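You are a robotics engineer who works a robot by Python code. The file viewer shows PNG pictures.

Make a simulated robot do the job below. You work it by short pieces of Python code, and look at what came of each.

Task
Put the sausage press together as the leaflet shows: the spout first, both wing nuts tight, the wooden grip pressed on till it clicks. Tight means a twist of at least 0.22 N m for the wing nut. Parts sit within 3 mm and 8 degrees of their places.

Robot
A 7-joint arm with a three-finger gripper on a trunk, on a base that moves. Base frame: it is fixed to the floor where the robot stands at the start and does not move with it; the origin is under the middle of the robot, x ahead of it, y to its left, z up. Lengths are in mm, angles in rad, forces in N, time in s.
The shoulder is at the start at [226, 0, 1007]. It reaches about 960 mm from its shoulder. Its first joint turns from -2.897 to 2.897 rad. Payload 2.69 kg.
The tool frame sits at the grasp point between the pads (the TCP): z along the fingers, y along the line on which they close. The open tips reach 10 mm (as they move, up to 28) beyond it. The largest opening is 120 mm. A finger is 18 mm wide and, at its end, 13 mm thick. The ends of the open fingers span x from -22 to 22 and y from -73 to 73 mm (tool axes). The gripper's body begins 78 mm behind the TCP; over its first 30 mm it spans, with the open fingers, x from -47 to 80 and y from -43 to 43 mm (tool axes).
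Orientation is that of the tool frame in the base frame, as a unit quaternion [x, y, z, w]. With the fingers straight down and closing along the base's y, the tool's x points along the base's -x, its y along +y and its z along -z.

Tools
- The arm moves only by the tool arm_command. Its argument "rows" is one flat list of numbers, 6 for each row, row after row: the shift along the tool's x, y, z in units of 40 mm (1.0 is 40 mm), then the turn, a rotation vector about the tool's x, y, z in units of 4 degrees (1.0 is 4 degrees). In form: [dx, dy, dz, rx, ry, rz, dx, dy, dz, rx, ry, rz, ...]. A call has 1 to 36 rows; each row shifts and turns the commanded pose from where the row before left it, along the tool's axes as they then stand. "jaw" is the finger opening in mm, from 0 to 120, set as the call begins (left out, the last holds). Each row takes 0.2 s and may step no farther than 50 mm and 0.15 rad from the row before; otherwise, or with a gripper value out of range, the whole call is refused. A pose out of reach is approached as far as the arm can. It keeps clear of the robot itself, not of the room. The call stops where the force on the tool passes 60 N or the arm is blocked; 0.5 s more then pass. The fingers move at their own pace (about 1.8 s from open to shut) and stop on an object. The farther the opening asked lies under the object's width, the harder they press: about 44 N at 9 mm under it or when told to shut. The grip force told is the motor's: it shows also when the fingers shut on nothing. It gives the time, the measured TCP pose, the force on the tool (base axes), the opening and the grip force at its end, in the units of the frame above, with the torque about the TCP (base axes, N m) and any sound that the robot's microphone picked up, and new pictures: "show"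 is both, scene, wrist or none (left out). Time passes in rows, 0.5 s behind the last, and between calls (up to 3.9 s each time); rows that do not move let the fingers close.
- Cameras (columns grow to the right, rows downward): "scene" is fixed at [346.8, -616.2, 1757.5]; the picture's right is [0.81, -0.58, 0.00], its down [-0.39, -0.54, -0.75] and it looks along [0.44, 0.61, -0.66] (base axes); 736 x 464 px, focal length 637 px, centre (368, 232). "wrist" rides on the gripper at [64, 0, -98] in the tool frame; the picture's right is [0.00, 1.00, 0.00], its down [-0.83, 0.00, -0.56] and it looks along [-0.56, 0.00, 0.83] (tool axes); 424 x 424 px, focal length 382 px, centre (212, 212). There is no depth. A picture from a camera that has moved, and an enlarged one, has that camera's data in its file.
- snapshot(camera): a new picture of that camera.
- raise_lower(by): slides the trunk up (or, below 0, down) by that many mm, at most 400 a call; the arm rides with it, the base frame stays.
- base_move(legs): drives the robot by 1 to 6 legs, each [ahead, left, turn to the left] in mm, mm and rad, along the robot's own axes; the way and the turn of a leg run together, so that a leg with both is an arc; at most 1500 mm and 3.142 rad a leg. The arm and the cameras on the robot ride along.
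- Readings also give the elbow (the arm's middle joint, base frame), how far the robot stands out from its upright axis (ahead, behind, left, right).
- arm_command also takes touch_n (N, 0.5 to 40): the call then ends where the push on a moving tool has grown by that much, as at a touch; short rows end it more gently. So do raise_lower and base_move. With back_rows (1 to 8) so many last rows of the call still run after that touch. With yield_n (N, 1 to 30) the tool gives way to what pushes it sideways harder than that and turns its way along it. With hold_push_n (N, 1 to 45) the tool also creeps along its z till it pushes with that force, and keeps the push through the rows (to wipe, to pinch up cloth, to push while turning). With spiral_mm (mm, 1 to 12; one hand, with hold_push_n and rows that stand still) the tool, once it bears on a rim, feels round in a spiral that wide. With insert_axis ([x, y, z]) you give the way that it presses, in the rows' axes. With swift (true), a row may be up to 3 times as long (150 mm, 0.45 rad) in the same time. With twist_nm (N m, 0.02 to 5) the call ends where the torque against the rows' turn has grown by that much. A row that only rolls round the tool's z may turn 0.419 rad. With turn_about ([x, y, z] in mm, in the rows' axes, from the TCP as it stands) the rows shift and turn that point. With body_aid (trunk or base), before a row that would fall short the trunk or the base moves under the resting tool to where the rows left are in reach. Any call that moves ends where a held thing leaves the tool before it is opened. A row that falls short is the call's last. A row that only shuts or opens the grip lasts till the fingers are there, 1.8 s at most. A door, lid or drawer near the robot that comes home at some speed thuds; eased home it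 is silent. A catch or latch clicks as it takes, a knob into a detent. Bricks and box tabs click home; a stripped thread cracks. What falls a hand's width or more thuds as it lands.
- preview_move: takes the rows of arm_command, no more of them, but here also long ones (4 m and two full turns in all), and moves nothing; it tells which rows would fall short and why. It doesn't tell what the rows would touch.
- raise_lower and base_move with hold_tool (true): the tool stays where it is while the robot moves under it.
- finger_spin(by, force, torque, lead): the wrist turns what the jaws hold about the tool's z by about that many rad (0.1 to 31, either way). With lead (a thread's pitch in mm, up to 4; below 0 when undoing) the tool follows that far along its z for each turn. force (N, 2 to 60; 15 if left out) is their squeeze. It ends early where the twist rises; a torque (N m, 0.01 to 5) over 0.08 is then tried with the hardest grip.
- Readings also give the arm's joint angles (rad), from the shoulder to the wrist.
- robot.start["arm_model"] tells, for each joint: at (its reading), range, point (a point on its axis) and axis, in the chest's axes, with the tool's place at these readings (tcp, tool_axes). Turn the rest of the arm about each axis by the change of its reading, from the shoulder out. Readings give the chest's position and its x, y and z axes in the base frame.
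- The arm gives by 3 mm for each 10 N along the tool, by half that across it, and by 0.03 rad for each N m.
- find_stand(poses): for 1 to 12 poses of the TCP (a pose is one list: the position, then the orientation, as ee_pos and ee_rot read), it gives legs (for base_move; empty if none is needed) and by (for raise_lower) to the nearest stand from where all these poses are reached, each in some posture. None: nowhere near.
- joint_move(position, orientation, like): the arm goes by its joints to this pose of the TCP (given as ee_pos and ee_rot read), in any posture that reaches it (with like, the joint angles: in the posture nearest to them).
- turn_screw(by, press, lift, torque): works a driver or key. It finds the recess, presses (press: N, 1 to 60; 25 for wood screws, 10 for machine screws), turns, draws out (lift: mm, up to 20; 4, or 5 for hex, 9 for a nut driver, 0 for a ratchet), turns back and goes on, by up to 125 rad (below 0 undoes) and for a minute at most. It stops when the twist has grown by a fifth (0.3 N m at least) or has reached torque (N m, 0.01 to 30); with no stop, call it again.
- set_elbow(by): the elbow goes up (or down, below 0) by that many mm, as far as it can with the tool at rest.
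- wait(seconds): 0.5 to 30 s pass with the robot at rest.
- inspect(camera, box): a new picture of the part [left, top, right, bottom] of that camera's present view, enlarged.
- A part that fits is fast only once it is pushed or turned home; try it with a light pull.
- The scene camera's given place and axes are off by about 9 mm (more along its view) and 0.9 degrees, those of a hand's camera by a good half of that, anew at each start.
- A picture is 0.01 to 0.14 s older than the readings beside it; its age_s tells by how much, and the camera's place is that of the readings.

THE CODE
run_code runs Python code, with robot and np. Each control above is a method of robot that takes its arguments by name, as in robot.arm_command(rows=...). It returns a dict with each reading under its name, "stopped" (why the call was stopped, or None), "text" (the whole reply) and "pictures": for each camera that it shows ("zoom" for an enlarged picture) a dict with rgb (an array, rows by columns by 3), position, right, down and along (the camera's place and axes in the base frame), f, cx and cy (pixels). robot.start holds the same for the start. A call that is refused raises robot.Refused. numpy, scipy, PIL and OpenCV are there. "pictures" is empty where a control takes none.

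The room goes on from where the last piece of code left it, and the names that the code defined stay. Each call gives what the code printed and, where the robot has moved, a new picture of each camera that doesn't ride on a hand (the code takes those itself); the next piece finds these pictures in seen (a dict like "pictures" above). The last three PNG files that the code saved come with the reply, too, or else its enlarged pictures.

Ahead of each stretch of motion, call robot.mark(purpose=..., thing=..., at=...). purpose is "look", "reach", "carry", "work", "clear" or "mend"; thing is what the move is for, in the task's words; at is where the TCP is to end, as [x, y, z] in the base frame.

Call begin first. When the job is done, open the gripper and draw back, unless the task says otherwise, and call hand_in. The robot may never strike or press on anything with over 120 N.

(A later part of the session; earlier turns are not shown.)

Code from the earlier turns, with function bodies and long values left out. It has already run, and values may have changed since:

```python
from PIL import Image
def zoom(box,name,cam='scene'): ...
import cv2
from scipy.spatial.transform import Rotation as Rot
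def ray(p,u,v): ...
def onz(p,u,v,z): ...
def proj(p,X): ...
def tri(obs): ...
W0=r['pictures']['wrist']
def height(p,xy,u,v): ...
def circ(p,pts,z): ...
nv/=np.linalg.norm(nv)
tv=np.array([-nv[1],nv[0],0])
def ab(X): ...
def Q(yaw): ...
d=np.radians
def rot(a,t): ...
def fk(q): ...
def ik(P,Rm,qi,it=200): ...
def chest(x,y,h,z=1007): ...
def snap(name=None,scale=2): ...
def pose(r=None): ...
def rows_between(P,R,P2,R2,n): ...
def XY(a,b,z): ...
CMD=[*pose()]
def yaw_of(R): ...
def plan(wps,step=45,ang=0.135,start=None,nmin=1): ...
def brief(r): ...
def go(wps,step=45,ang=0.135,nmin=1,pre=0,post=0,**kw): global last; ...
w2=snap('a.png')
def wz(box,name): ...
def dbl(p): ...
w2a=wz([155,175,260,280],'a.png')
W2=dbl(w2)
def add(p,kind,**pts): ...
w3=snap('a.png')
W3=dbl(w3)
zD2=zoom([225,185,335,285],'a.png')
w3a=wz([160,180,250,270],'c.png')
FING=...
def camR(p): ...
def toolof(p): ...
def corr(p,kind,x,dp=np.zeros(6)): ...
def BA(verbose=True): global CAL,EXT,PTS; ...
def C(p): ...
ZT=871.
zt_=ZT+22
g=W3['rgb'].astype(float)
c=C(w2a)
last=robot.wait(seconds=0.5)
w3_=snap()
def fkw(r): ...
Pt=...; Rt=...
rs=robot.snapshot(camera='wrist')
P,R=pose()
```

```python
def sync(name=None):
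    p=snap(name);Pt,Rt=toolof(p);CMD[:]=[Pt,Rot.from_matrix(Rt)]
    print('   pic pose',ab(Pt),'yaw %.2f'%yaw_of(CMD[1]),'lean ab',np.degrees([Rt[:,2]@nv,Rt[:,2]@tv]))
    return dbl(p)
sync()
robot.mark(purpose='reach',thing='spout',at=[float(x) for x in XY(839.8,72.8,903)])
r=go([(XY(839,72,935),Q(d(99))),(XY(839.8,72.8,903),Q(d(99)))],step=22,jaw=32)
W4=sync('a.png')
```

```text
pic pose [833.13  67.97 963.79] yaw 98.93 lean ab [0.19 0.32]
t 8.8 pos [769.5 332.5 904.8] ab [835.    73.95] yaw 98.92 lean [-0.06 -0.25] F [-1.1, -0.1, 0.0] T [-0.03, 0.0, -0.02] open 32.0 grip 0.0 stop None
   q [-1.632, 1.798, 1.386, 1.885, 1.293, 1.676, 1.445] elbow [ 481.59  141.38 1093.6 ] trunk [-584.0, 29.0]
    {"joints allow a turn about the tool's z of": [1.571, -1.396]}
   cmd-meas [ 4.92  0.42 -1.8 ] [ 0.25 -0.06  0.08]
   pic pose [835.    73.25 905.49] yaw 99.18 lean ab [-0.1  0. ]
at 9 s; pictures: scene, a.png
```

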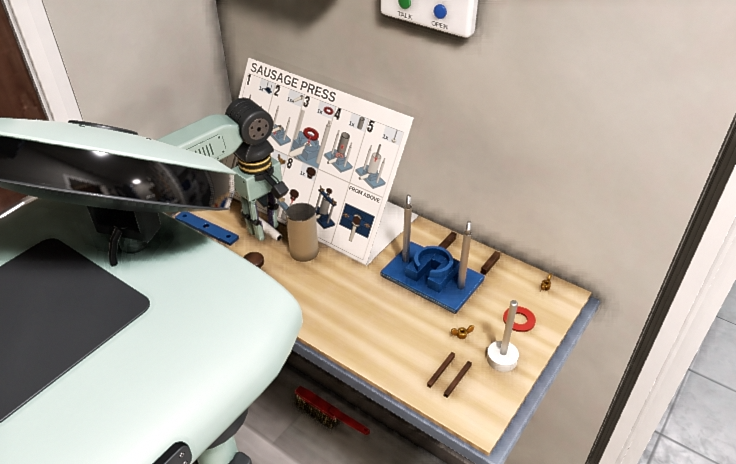

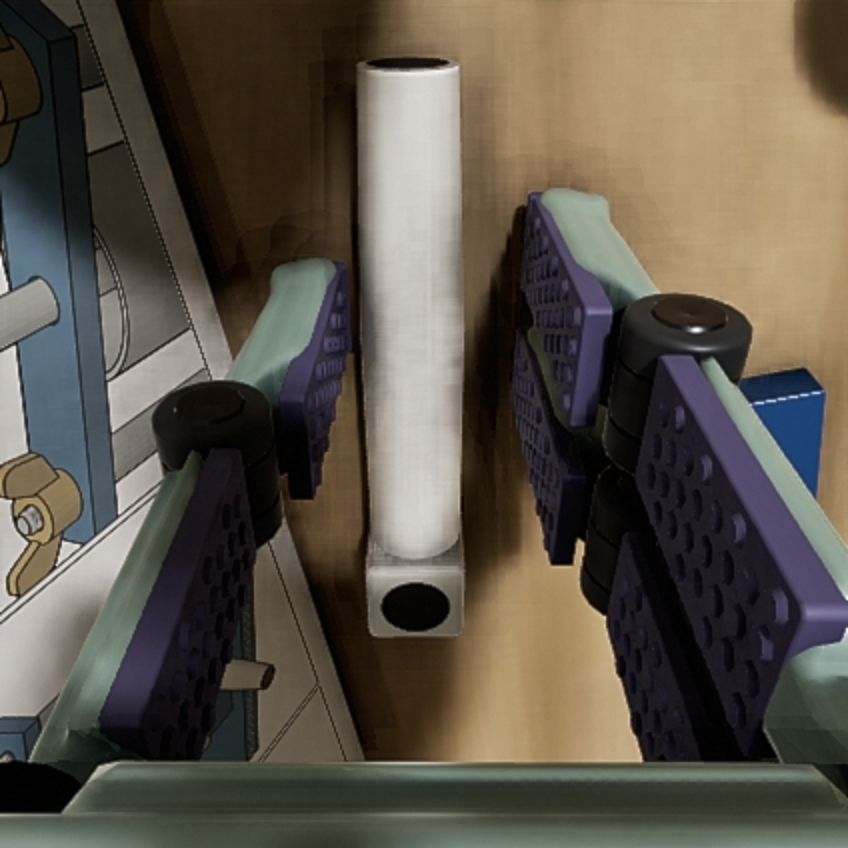

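```python
def blob(p,u,v,thr=60,dark=True,ch=None):
    g=p['rgb'].astype(float);g=g.mean(2) if ch is None else ch(g)
    m=((g<thr) if dark else (g>thr)).astype('uint8')
    n,lab=cv2.connectedComponents(m);mm=(lab==lab[int(v),int(u)]).astype('uint8')
    cs,_=cv2.findContours(mm,cv2.RETR_EXTERNAL,cv2.CHAIN_APPROX_NONE);c=max(cs,key=len)[:,0,:]+0.5
    return c,cv2.fitEllipse(c.astype('float32'))
w4a=wz([165,255,255,345],'a.png');w4b=wz([160,0,250,90],'b.png')
c,e=blob(w4a,405,455,80);print(e)
add(w4a,'w',spH=e[0])
FING+=[]
c3,e3=blob(w3a,428,483,90);print(e3)
```

```text
((403.6462097167969, 457.778076171875), (232.3282470703125, 327.4818420410156), 90.18689727783203)
((428.23095703125, 483.49127197265625), (198.00222778320312, 245.8137664794922), 91.35295104980469)
at 9 s; pictures: a.png, b.png
```

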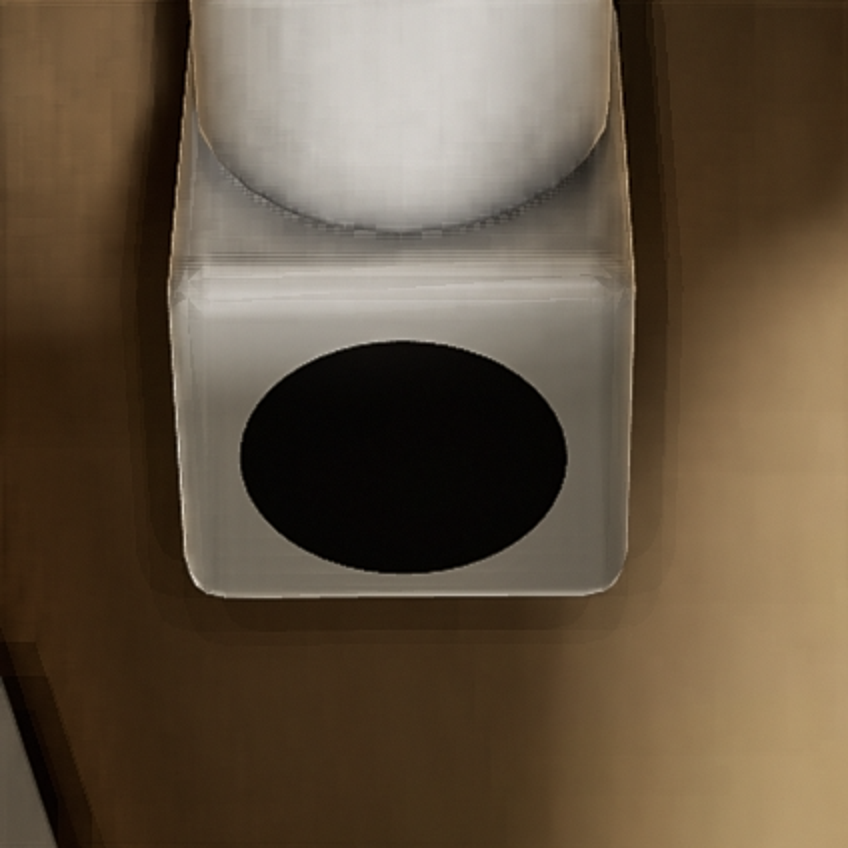

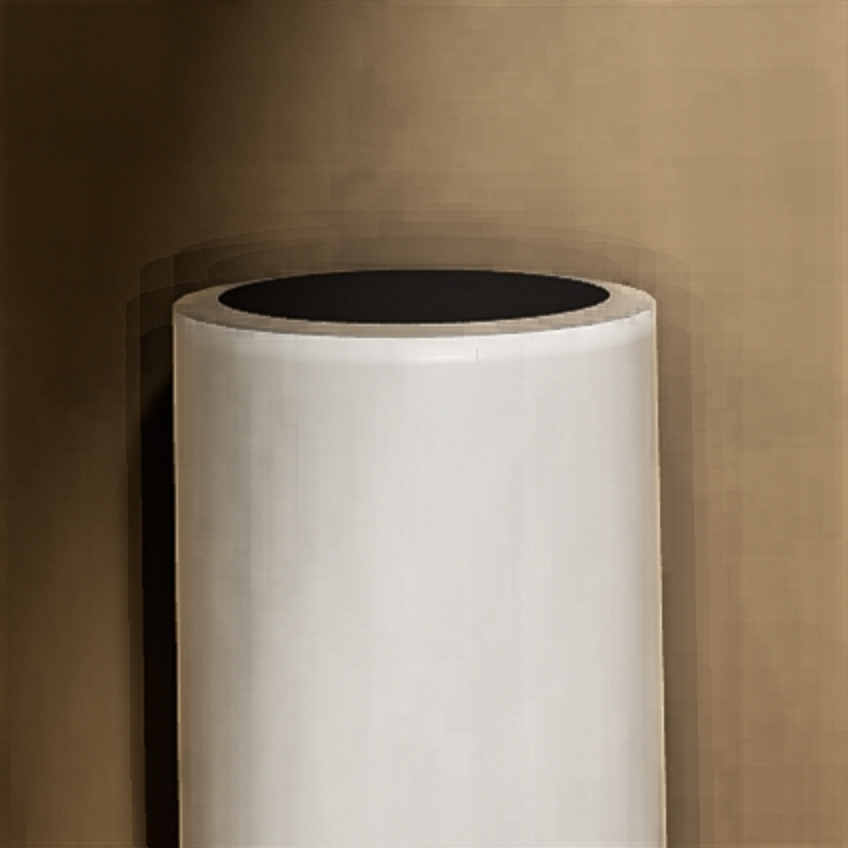

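```python
add(w4b,'w',spT=(414,296))
s=BA()
print()
for z in (890,893,896):
    for p,cc in ((w3a,c3),(w4a,c)):
        o=circ(C(p),cc[::10],z);print(z,ab(np.r_[o[0],0]),o[1],o[2].std())
```

```text
cost 22.811101109523683 scene [ 1.38  3.07 -4.83] [ 0.34 -0.23 -0.4 ] wrist [-1.48 -1.71 -5.06] [ 0.13 -0.34 -0.12] sd [0.57 0.48 0.93] [0.15 0.22 0.14] pad -0.0800298132280061 {44: np.float64(27.614118706151626), 120: np.float64(10.061653167508258)}
big []
bBL [ 960.83 -245.78  909.95] | bBR [ 960.04 -321.42  910.  ] | bFL [ 884.66 -244.98  909.96] | bFR [ 884.4  -320.5   909.97] | bFRb [ 884.41 -320.59  886.7 ] | cNR [ 657.69 -544.48  870.64] | leafL [877.77 260.34 876.58] | leafLin [880.93 251.25 882.19] | leafRin [ 878.81 -149.49  882.2 ] | n1 [ 832.1  -399.32  882.83] | n2 [1029.37 -471.54  882.79] | pL [ 921.96 -221.12 1047.36] | pLs [ 921.94 -221.05 1020.98] | pR [ 920.69 -345.23 1047.39] | pRs [ 920.7  -345.24 1020.97] | sBL [ 933.84 -272.52  909.95] | sBR [ 933.84 -294.15  909.95] | sL [ 884.76 -271.07  909.92] | sLb [ 884.81 -271.12  886.75] | sR [ 884.46 -294.55  909.99] | spH [848.67 133.83 895.02] | spT [833.08  30.67 880.32] | 
890 [850.4  137.62   0.  ] 15.226515403924152 0.0378421902732269
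890 [849.16 139.1    0.  ] 15.744148884566743 0.06969430211401474
893 [849.96 135.37   0.  ] 14.96752531484825 0.037198526771347294
893 [848.59 135.86   0.  ] 15.345762561173293 0.06793077351770264
896 [849.51 133.12   0.  ] 14.708535225992385 0.03655486326946498
896 [848.03 132.62   0.  ] 14.94737623777364 0.0661672449213952
at 9 s; pictures: none, as the robot has not moved
```

```python
H=onz(C(w4a),403.6,457.8,894.5);T=onz(C(w4b),414,296,880.4);u=(H-T)[:2];u/=np.linalg.norm(u);print(ab(H),ab(T),np.degrees(np.arctan2(u[1],u[0])))
G=np.r_[H[:2]-63.5*u,903.2];print(ab(G))
def hold(n=1,**kw):
    global last
    last=robot.arm_command(rows=[0.]*6*n,**kw);brief(last);return last
r=go([(G,Q(np.arctan2(u[1],u[0])))])
r=hold(1,jaw=8)
W5=sync('a.png')
```

```text
[848.28 134.05 894.5 ] [832.53  30.29 880.4 ] 99.67778875128177
[838.75  71.27 903.2 ]
t 9.5 pos [772.9 330.8 903.7] ab [837.69  71.27] yaw 99.49 lean [-0.15 -0.17] F [0.2, 0.1, 0.2] T [-0.04, 0.01, -0.04] open 32.0 grip 0.0 stop None
   q [-1.62, 1.798, 1.389, 1.878, 1.295, 1.672, 1.429] elbow [ 490.5   144.43 1093.9 ] trunk [-584.0, 29.0]
    {"joints allow a turn about the tool's z of": [1.571, -1.396]}
   cmd-meas [ 1.01  0.34 -0.5 ] [ 0.18 -0.15  0.18]
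t 11.1 pos [773.2 332.5 903.1] ab [838.51  72.79] yaw 99.49 lean [-0.15 -0.17] F [-0.4, 0.6, -0.4] T [0.0, -0.01, 0.02] open 17.7 grip 37.1 stop None
   q [-1.621, 1.798, 1.389, 1.878, 1.295, 1.672, 1.431] elbow [ 486.39  143.79 1093.6 ] trunk [-584.0, 29.0]
    {'mean force': [-0.15, 0.14, 0.19], "joints allow a turn about the tool's z of": [1.571, -1.396]}
   pic pose [839.7   73.87 905.38] yaw 99.82 lean ab [-0.12 -0.18]
at 11 s; pictures: scene, a.png
```

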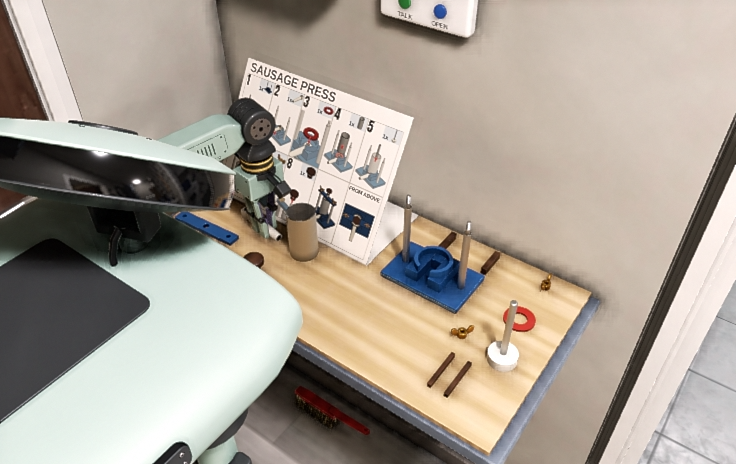

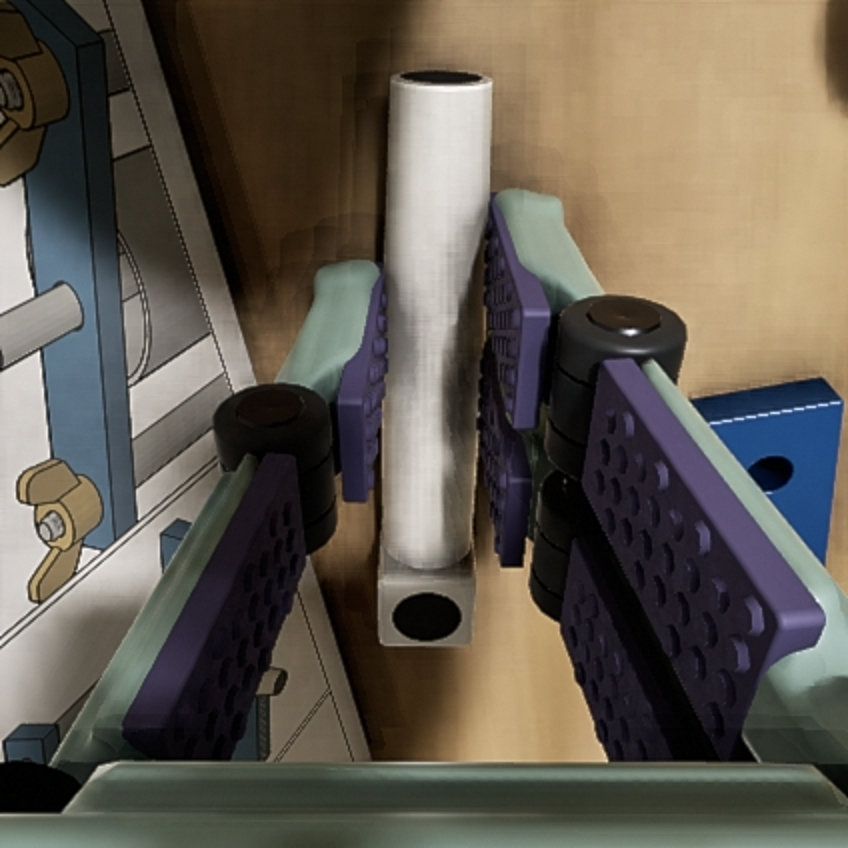

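```python
CMD[:]=[XY(838.6,72.6,904.1),Q(d(99.7))]
def look(name=None):
    p=snap(name);Pt,Rt=toolof(p)
    print('   pic pose',ab(Pt),'yaw %.2f'%yaw_of(Rot.from_matrix(Rt)),'lean ab',np.degrees([Rt[:,2]@nv,Rt[:,2]@tv]),'fk',ab(fkw(last)[0]),'cmd',ab(CMD[0]))
    return dbl(p)
Y0=18.3
robot.mark(purpose='carry',thing='spout',at=[float(x) for x in XY(858,-283,920)])
r=go([(XY(832,73,960),Q(d(99.7))),(XY(812,45,1030),Q(d(92))),(XY(800,-90,1035),Q(d(55))),(XY(815,-235,1000),Q(d(24))),(XY(855,-283,963),Q(d(Y0)))])
W6=look('a.png')
```

```text
t 14.5 pos [898.8   0.4 964.8] ab [ 853.43 -281.96] yaw 17.95 lean [ 0.15 -0.21] F [-0.7, 0.6, -0.1] T [0.02, 0.02, 0.02] open 17.7 grip 37.6 stop None
   q [-0.929, 1.934, 1.239, 2.04, 1.094, 1.677, 1.946] elbow [ 695.52   38.57 1143.5 ] trunk [-584.0, 29.0]
    {"joints allow a turn about the tool's z of": [1.047, -5.061]}
   cmd-meas [ 1.82 -0.5  -1.8 ] [0.21 0.15 0.35]
   pic pose [ 854.01 -282.33  966.03] yaw 18.30 lean ab [ 0.03 -0.3 ] fk [ 853.26 -282.85  964.59] cmd [ 855. -283.  963.]
at 15 s; pictures: scene, a.png
```

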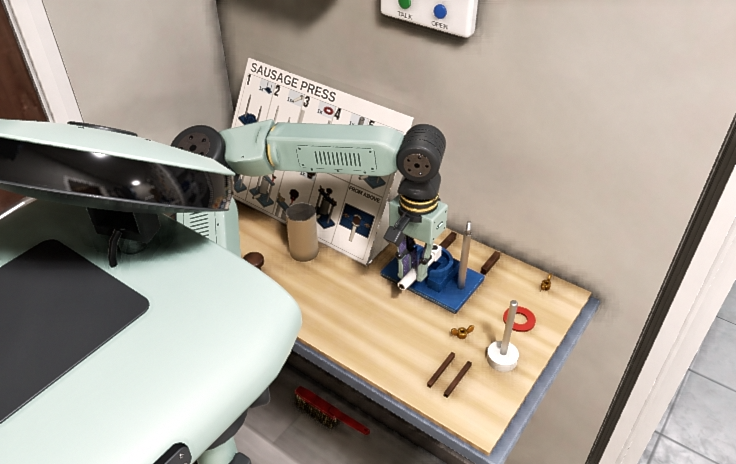

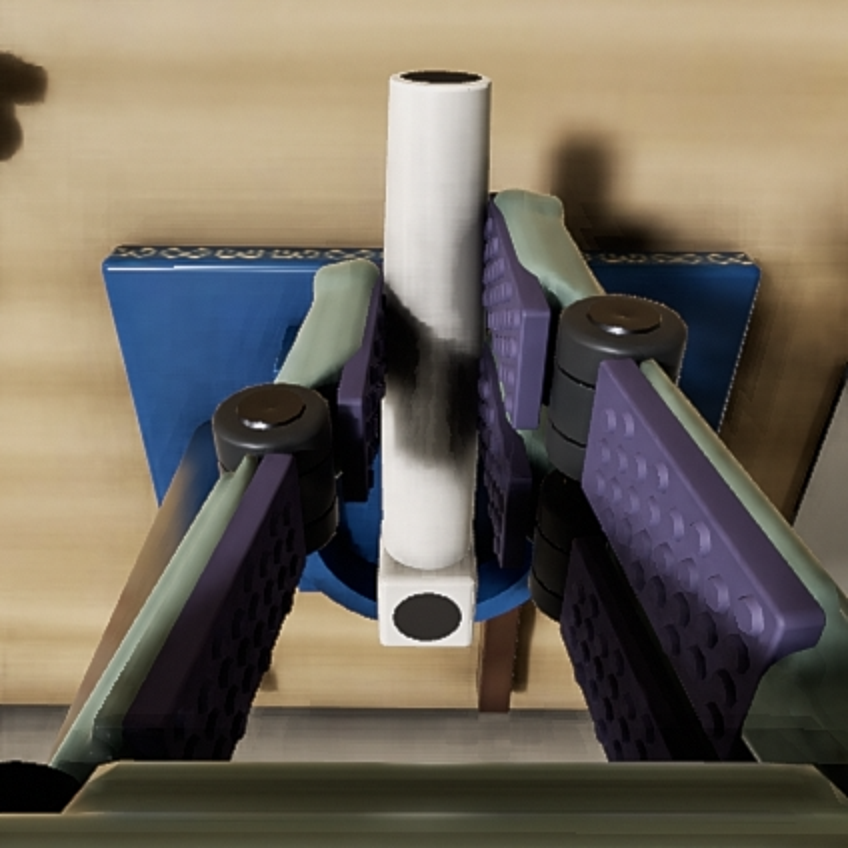

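```python
w6a=wz([145,220,285,360],'a.png');w6b=wz([35,100,105,170],'b.png');w6c=wz([330,100,400,170],'c.png')
w6d=wz([175,0,265,90],'d.png')
```

```text
at 15 s; pictures: b.png, c.png, d.png
```

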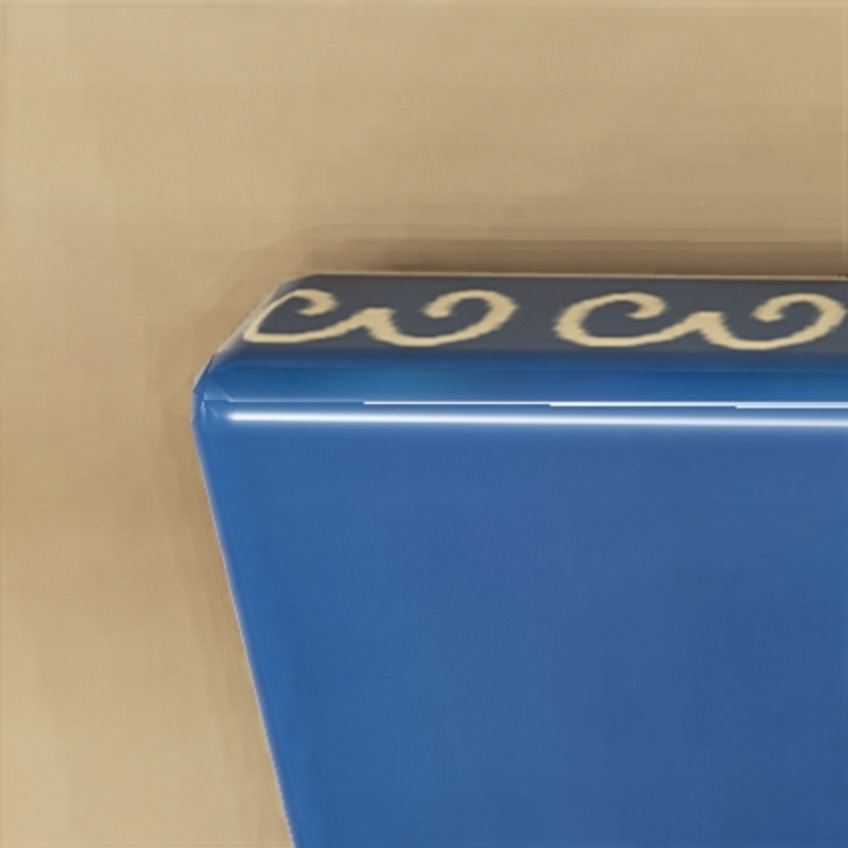

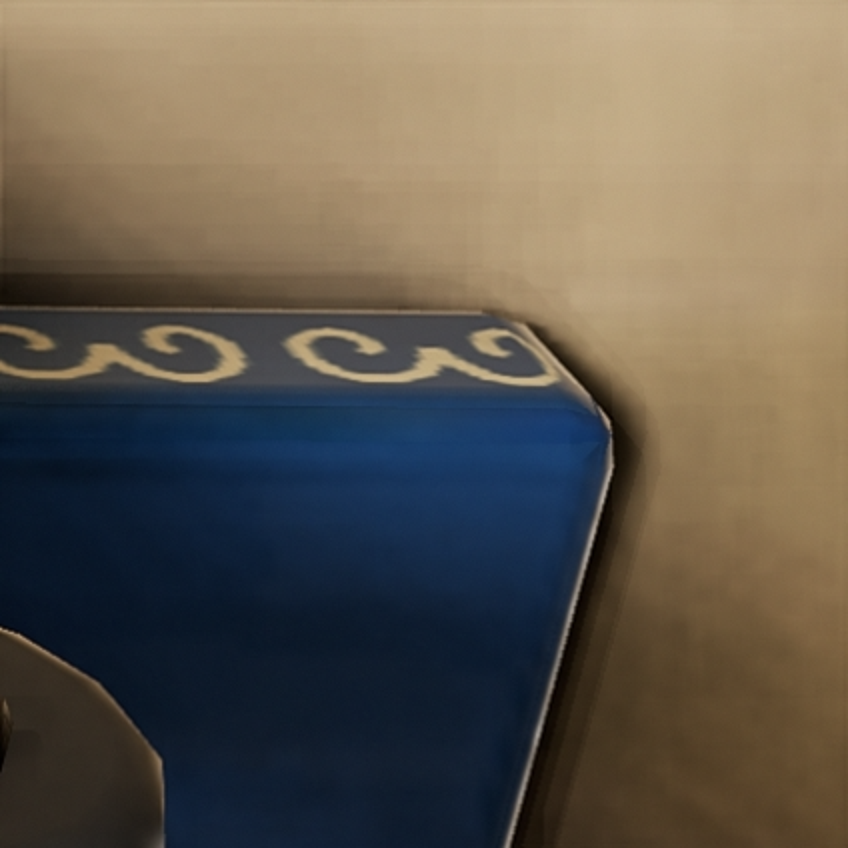

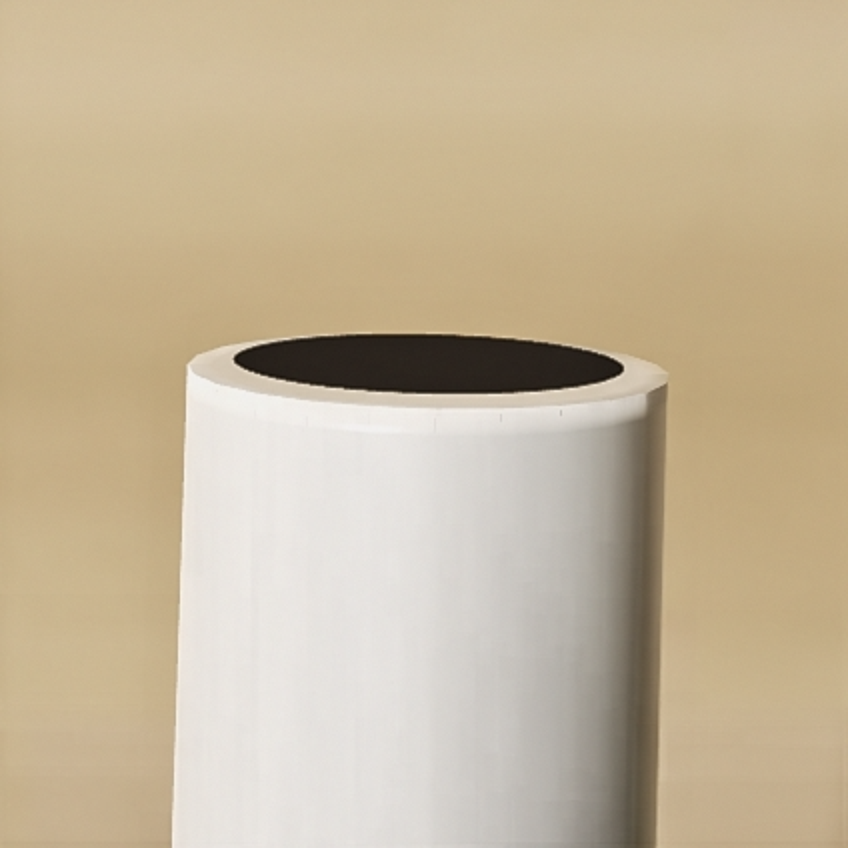

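```python
Image.fromarray(w6a['rgb']).save('a.png')
cR=onz(C(w6b),190,398,885.5);cL=onz(C(w6c),616,432,885.5);print(ab(cR),ab(cL),ab((cR+cL)/2),np.linalg.norm(cR-cL),'yaw',np.degrees(np.arctan2(*(cL-cR)[1::-1]))-90)
print('W2 corners',ab(onz(C(W2),234,324,885.5)),ab(onz(C(W2),604,362,885.5)))
c6,e6=blob(w6a,412,535,90);print(e6)
zt6=toolof(W6)[0][2]
for dz in (-11,-9.5,-8):
    o=circ(C(w6a),c6[::10],zt6+dz);print(dz,ab(np.r_[o[0],0]),o[1])
print('tip',ab(onz(C(w6d),428,364,zt6-23.7)))
def overlay(p,curves,name,col=(255,255,0)):
    im=p['rgb'].copy();q=C(p)
    for cv in curves:
        uv=proj(q,np.array(cv))
        cv2.polylines(im,[np.round((uv-0.5)*16).astype(np.int32)],False,col,1,cv2.LINE_AA,4)
    Image.fromarray(im).save(name)
def ring3(c,dia,z):
    t=np.linspace(0,2*np.pi,73);return np.c_[c[0]+dia/2*np.cos(t),c[1]+dia/2*np.sin(t),np.full(73,z)]
cc=circ(C(w2a),[(66,545),(722,565),(395,809),(307,302),(546,325),(140,714),(607,757)],923.6);print(ab(np.r_[cc[0],0]),cc[1])
overlay(w6a,[ring3(cc[0],73.6,923.6),ring3(cc[0],60.5,923.6)],'a.png')
```

```text
[ 867.45 -367.1   885.5 ] [ 868.1  -198.66  885.5 ] [ 867.77 -282.88  885.5 ] 168.43935088662488 yaw 18.085696802207096
W2 corners [ 867.78 -366.76  885.5 ] [ 868.58 -198.33  885.5 ]
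((415.7987976074219, 536.379150390625), (145.07882690429688, 206.65292358398438), 88.98887634277344)
-11 [ 919.51 -283.36    0.  ] 15.040200645759386
-9.5 [ 917.83 -283.36    0.  ] 14.84237237781659
-8 [ 916.14 -283.36    0.  ] 14.644544109923931
tip [ 813.02 -281.81  942.33]
[ 923.19 -282.67    0.  ] 73.61428716304657
at 15 s; pictures: a.png
```

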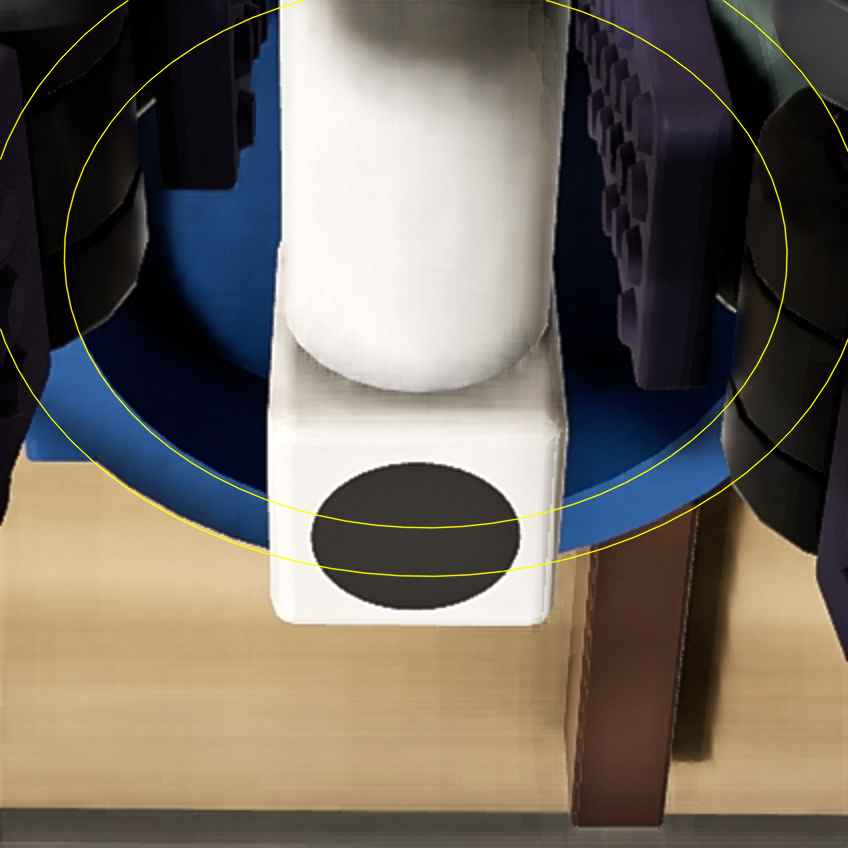

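```python
Pc=ab(CMD[0])
r=go([(XY(Pc[0]+3.2,Pc[1]-0.5,946),Q(d(Y0+0.6))),(XY(Pc[0]+3.2,Pc[1]-0.5,915),Q(d(Y0+0.6)))],step=5,touch_n=4)
W7=look('a.png')
zz=zoom([385,230,485,310],'b.png')
```

```text
t 16.2 pos [901.8  -0.7 942.3] ab [ 855.93 -283.94] yaw 18.64 lean [ 0.04 -0.23] F [-0.3, -0.1, 0.7] T [0.0, -0.02, 0.01] open 17.7 grip 37.7 stop stopped in row 6: the force on the tool changed by as much as was asked; the commanded pose now lies on the row's line, as far along as the tool got
   q [-0.92, 1.909, 1.283, 2.061, 1.134, 1.648, 1.927] elbow [ 702.91   42.13 1136.8 ] trunk [-583.0, 30.0]
    {"joints allow a turn about the tool's z of": [1.222, -5.061], 'stopped in row 6': "the force on the tool changed by as much as was asked; the commanded pose now lies on the row's line, as far along as the tool got"}
   cmd-meas [  2.01   1.13 -27.3 ] [0.23 0.04 0.26]
   pic pose [ 856.53 -283.89  944.48] yaw 18.93 lean ab [-0.01 -0.26] fk [ 856.12 -284.66  942.35] cmd [ 855.93 -283.94  942.3 ]
at 16 s; pictures: scene, a.png, b.png
```

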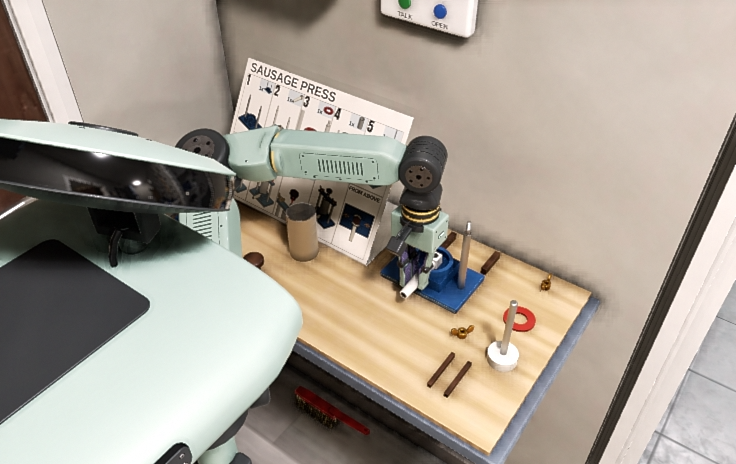

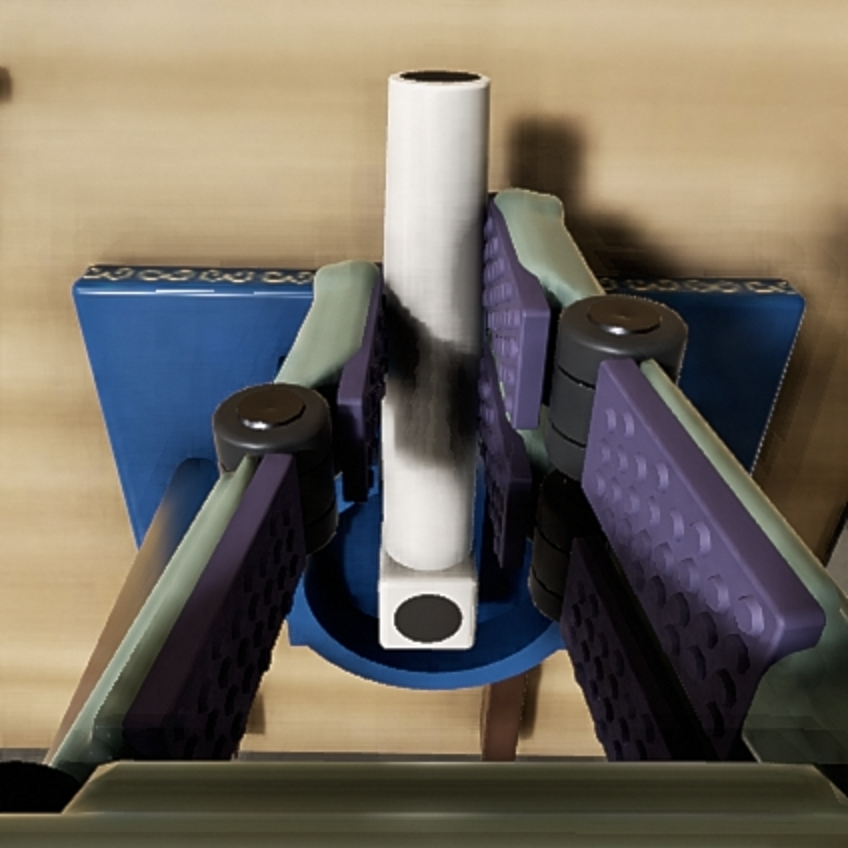

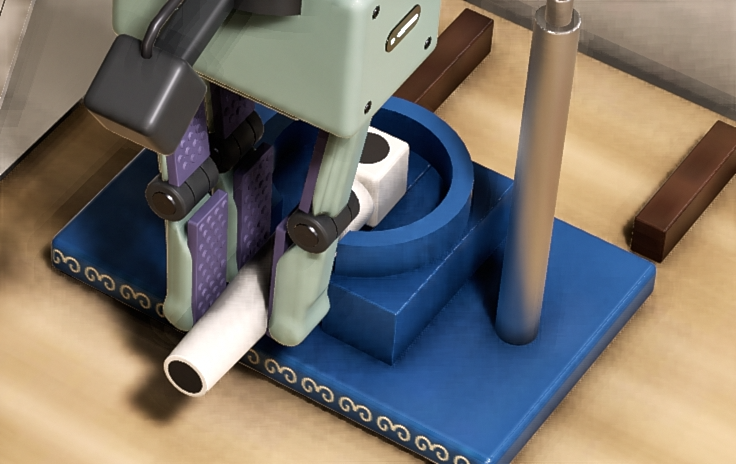

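```python
w7a=wz([165,240,265,340],'a.png')
im=np.clip((w7a['rgb']/255.)**0.55*255,0,255).astype('uint8');Image.fromarray(im).save('a.png')
c7,e7=blob(w7a,410,585,90);print(e7)
zt7=toolof(W7)[0][2]
for dz in (-11,-9.5):
    o=circ(C(w7a),c7[::10],zt7+dz);print(dz,ab(np.r_[o[0],0]),o[1])
cR=onz(C(W7),72,291,885.5);cL=onz(C(W7),806,303,885.5);print(ab(cR),ab(cL),ab((cR+cL)/2))
```

```text
((416.3047180175781, 587.9735717773438), (206.8613739013672, 292.3333435058594), 88.71562194824219)
-11 [ 922.48 -284.01    0.  ] 15.286509865317432
-9.5 [ 920.79 -284.03    0.  ] 15.085526839205706
[ 868.08 -366.89  885.5 ] [ 868.35 -197.87  885.5 ] [ 868.22 -282.38  885.5 ]
at 16 s; pictures: a.png
```

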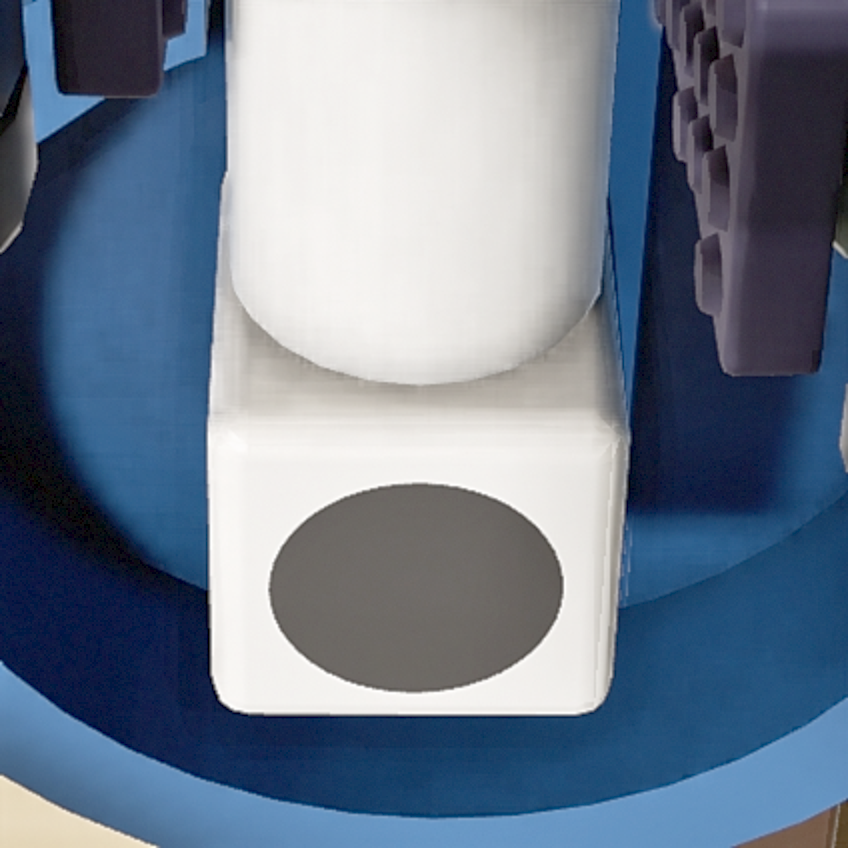

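```python
c=C(w7a)
for n,(u,v) in dict(headL=(222,178),headR=(610,203),slotR0=(657,30),slotR1=(645,203),slotR2=(634,380)).items(): print(n,ab(onz(c,u,v,910.5)))
for n,(u,v) in dict(tL=(208,435),tR=(631,435),bL=(211,700),bR=(611,700)).items(): print(n,ab(onz(c,u,v,933)))
print(ab(onz(c,205,55,923.6)),ab(onz(C(w2a),302,358,923.6)),ab(onz(C(w2a),538,381,923.6)))
```

```text
headL [ 914.9  -295.05  910.5 ]
headR [ 916.34 -273.26  910.5 ]
slotR0 [ 903.87 -271.33  910.5 ]
slotR1 [ 916.31 -271.29  910.5 ]
slotR2 [ 930.09 -271.17  910.5 ]
tL [ 911.96 -294.52  933.  ]
tR [ 911.54 -273.52  933.  ]
bL [ 931.73 -294.76  933.  ]
bR [ 931.28 -273.53  933.  ]
[ 895.36 -294.86  923.6 ] [ 895.73 -295.31  923.6 ] [ 895.93 -269.96  923.6 ]
at 16 s; pictures: none, as the robot has not moved
```

```python
def go(wps,step=45,ang=0.135,nmin=1,pre=0,post=0,**kw):
    global last
    rows,pp,rr=plan(wps,step,ang,nmin=nmin)
    rows=[0.]*6*pre+rows+[0.]*6*post
    r=robot.arm_command(rows=rows,**kw);last=r
    if r['stopped'] is None: CMD[:]=[pp[-1],rr[-1]]
    else:
        Pm=(pose(r)[0]+fkw(r)[0])/2;best=None
        for i in range(len(pp)-1):
            v=pp[i+1]-pp[i];t=np.clip((Pm-pp[i])@v/max(v@v,1e-9),0,1);x=pp[i]+t*v;e=np.linalg.norm(x-Pm)
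            if best is None or e<best[0]: best=(e,x,rr[i]*Rot.from_rotvec(t*(rr[i].inv()*rr[i+1]).as_rotvec()))
        CMD[:]=[best[1],best[2]]
    brief(r);print('   cmd',ab(CMD[0]),'fk',ab(fkw(r)[0]))
    return r
CMD[:]=[XY(Pc[0]+3.2,Pc[1]-0.5,942.3),Q(d(Y0+0.6))]
def rel(da=0,db=0,dz=0): return CMD[0]+XY(da,db,dz)
r=go([(rel(0,1.3,1),None),(rel(0,1.3,-3),None),(rel(0,1.3,-27),None)],step=3,touch_n=5)
W8=look('a.png')
zz=zoom([385,230,485,310],'b.png')
```

```text
t 17.7 pos [903.4   1.3 940.6] ab [ 858.08 -282.55] yaw 18.53 lean [ 0.6  -0.13] F [-0.1, 0.6, -0.2] T [0.03, 0.02, 0.02] open 17.7 grip 37.8 stop stopped in row 5: the force on the tool changed by as much as was asked; the commanded pose now lies on the row's line, as far along as the tool got
   q [-0.927, 1.908, 1.283, 2.072, 1.147, 1.641, 1.925] elbow [ 699.05   43.51 1133.6 ] trunk [-583.0, 30.0]
    {"joints allow a turn about the tool's z of": [1.047, -5.061], 'stopped in row 5': "the force on the tool changed by as much as was asked; the commanded pose now lies on the row's line, as far along as the tool got"}
   cmd [ 858.2  -282.2   940.56] fk [ 856.77 -283.08  940.51]
   pic pose [ 856.07 -282.97  941.76] yaw 18.87 lean ab [ 0.68 -0.12] fk [ 856.77 -283.08  940.51] cmd [ 858.2  -282.2   940.56]
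at 18 s; pictures: scene, a.png, b.png
```

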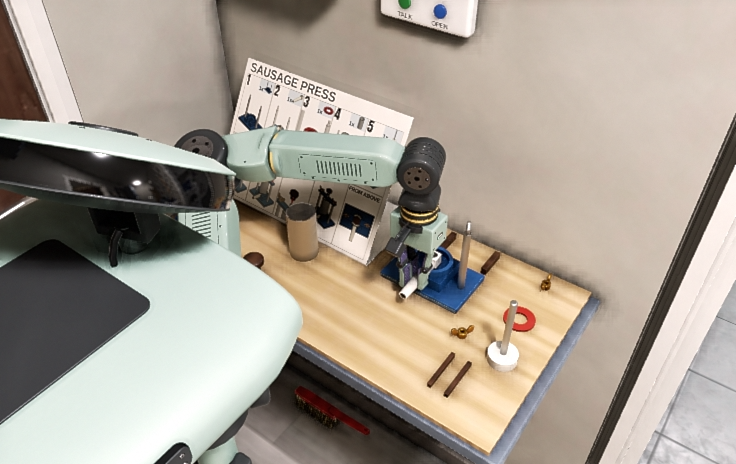

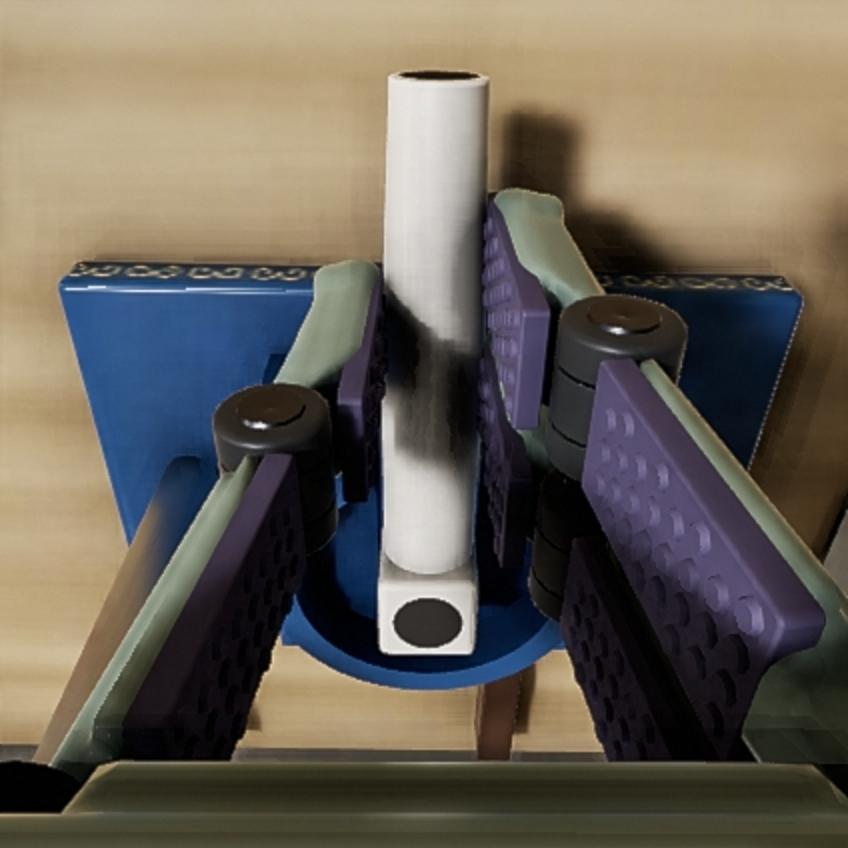

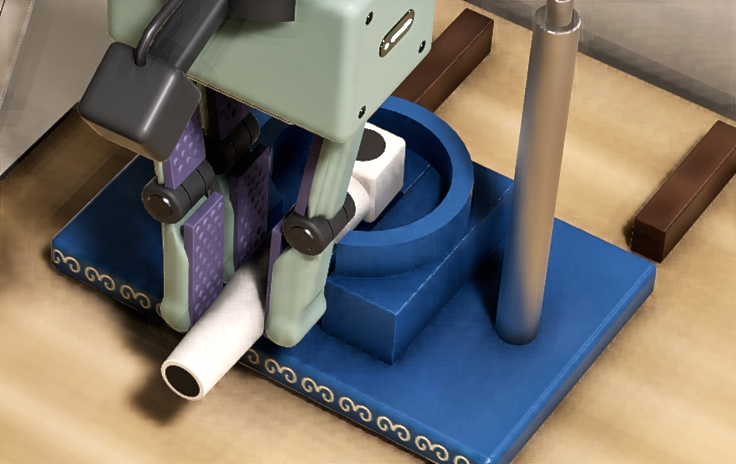

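```python
w8a=wz([165,240,265,340],'a.png')
def gam(p,name,g=0.55): Image.fromarray(np.clip((p['rgb']/255.)**g*255,0,255).astype('uint8')).save(name)
gam(w8a,'a.png')
z8=zoom([420,240,460,275],'b.png')
c8,e8=blob(w8a,410,605,90);print(e8)
zt8=toolof(W8)[0][2]
for dz in (-11,-9.5,-8,-6.5):
    o=circ(C(w8a),c8[::10],zt8+dz);print(dz,ab(np.r_[o[0],0]),o[1])
cR=onz(C(W8),59,287,885.5);cL=onz(C(W8),804,301,885.5);print(ab(cR),ab(cL),ab((cR+cL)/2))
```

```text
((415.2148132324219, 606.5647583007812), (214.27642822265625, 295.3460693359375), 89.90320587158203)
-11 [ 924.52 -283.14    0.  ] 16.041975138128016
-9.5 [ 922.77 -283.17    0.  ] 15.829632527896678
-8 [ 921.02 -283.2     0.  ] 15.617289917724197
-6.5 [ 919.27 -283.22    0.  ] 15.4049473077134
[ 866.   -367.14  885.5 ] [ 867.07 -198.71  885.5 ] [ 866.53 -282.93  885.5 ]
at 18 s; pictures: a.png, b.png
```

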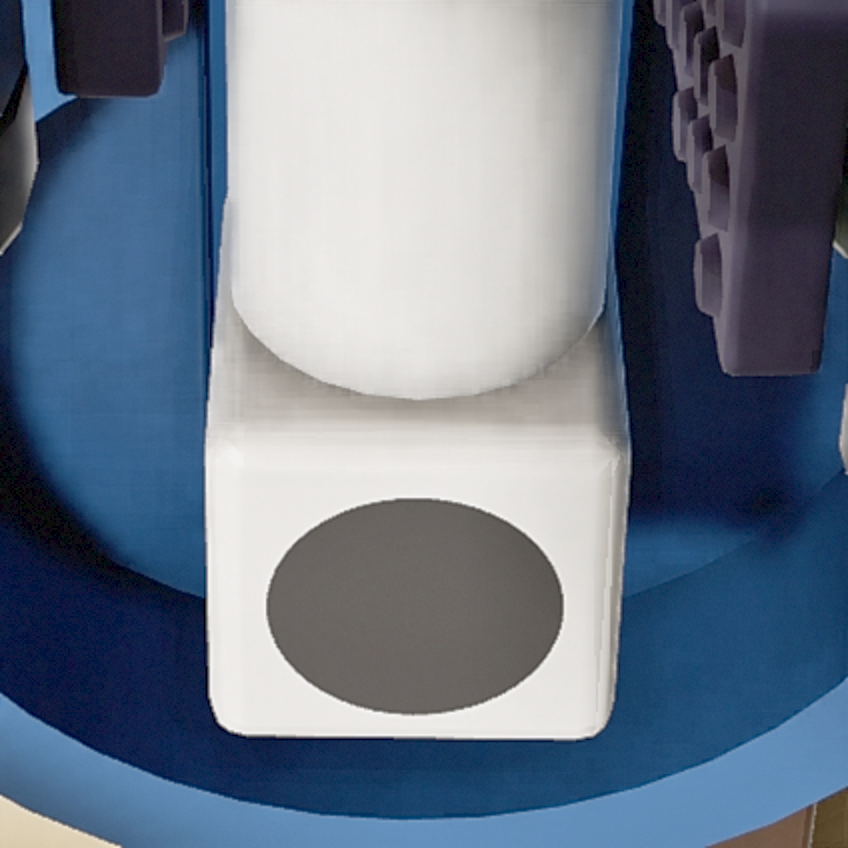

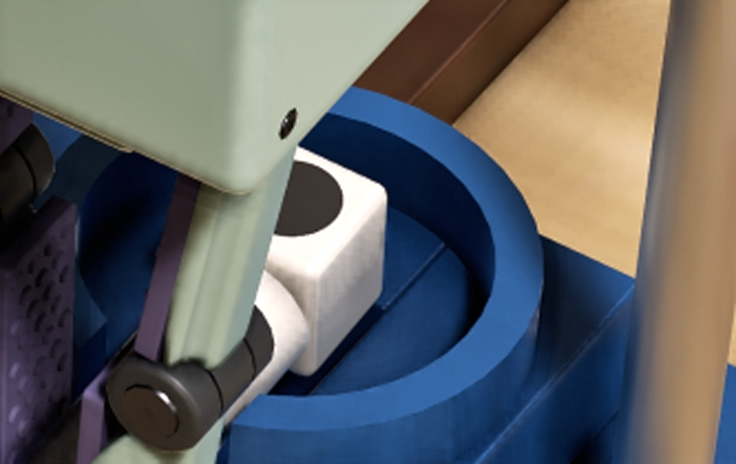

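```python
r=go([(rel(-3,0,1),None),(rel(-3,0,-3),None),(rel(-3,0,-25),None)],step=3,touch_n=5)
W9=look('a.png')
z9=zoom([400,235,470,300],'b.png')
```

```text
t 20.5 pos [900.1  -0.  919.7] ab [ 854.54 -282.74] yaw 18.53 lean [ 0.39 -0.28] F [-0.3, 0.0, 0.0] T [0.01, 0.0, 0.01] open 17.7 grip 37.4 stop stopped in row 10: the force on the tool changed by as much as was asked; the commanded pose now lies on the row's line, as far along as the tool got
   q [-0.929, 1.878, 1.321, 2.1, 1.182, 1.613, 1.913] elbow [ 699.81   45.79 1124.6 ] trunk [-583.0, 30.0]
    {"joints allow a turn about the tool's z of": [1.222, -5.061], 'stopped in row 10': "the force on the tool changed by as much as was asked; the commanded pose now lies on the row's line, as far along as the tool got"}
   cmd [ 855.2  -282.2   919.21] fk [ 855.39 -282.93  918.73]
   pic pose [ 856.21 -282.7   920.17] yaw 18.89 lean ab [ 0.24 -0.42] fk [ 855.39 -282.93  918.73] cmd [ 855.2  -282.2   919.21]
at 20 s; pictures: scene, a.png, b.png
```

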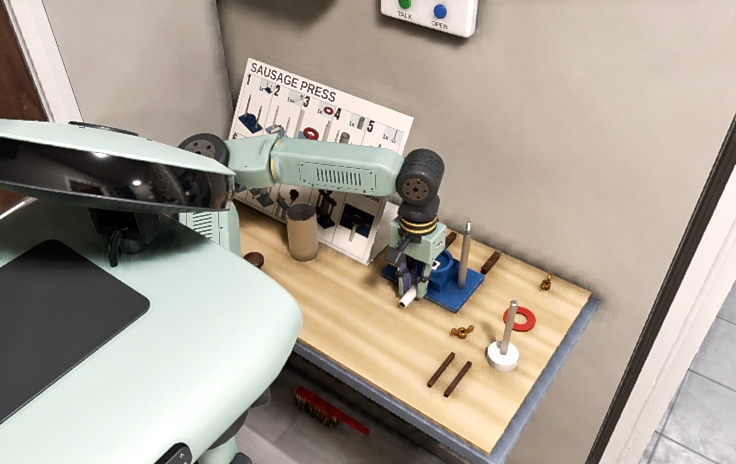

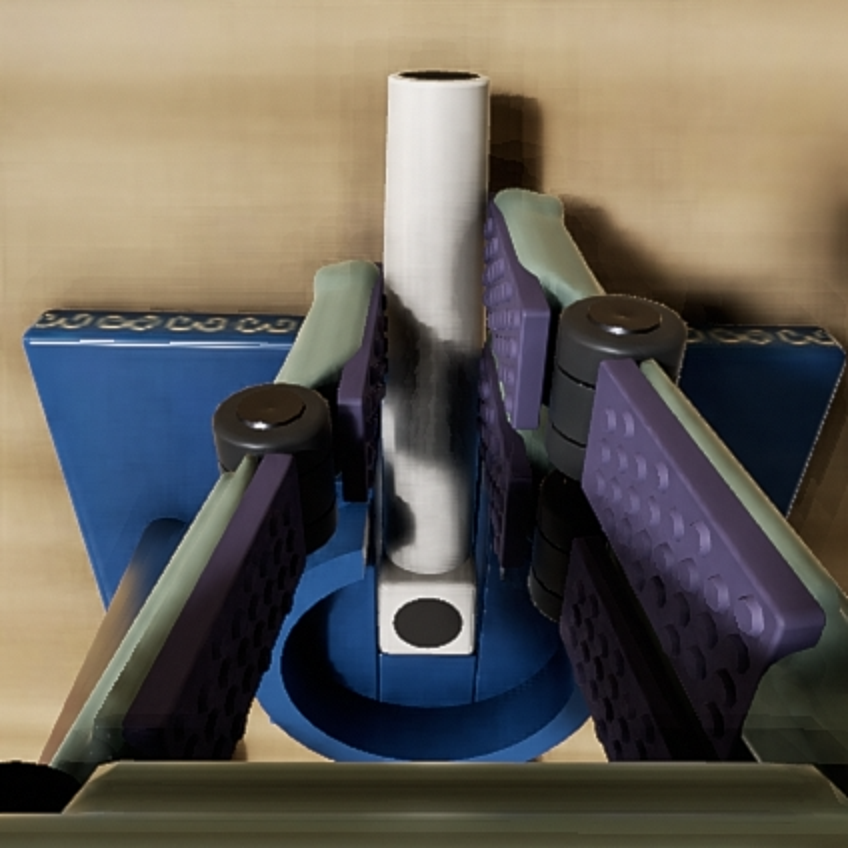

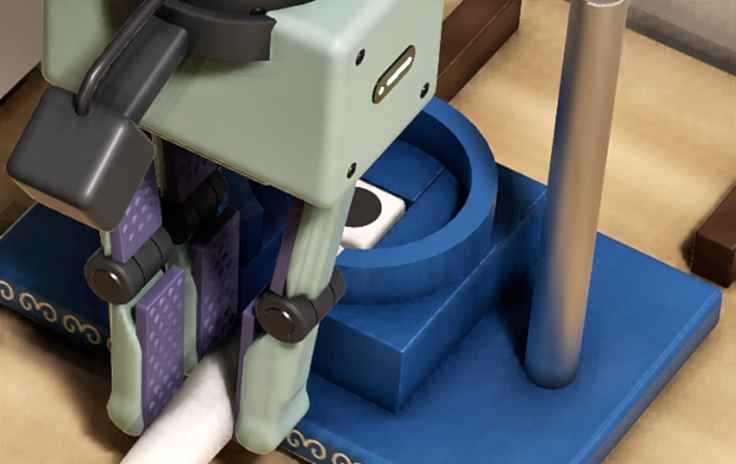

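```python
w9a=wz([170,270,260,360],'a.png');gam(w9a,'a.png')
z9b=zoom([425,252,450,275],'b.png')
```

```text
at 20 s; pictures: a.png, b.png
```

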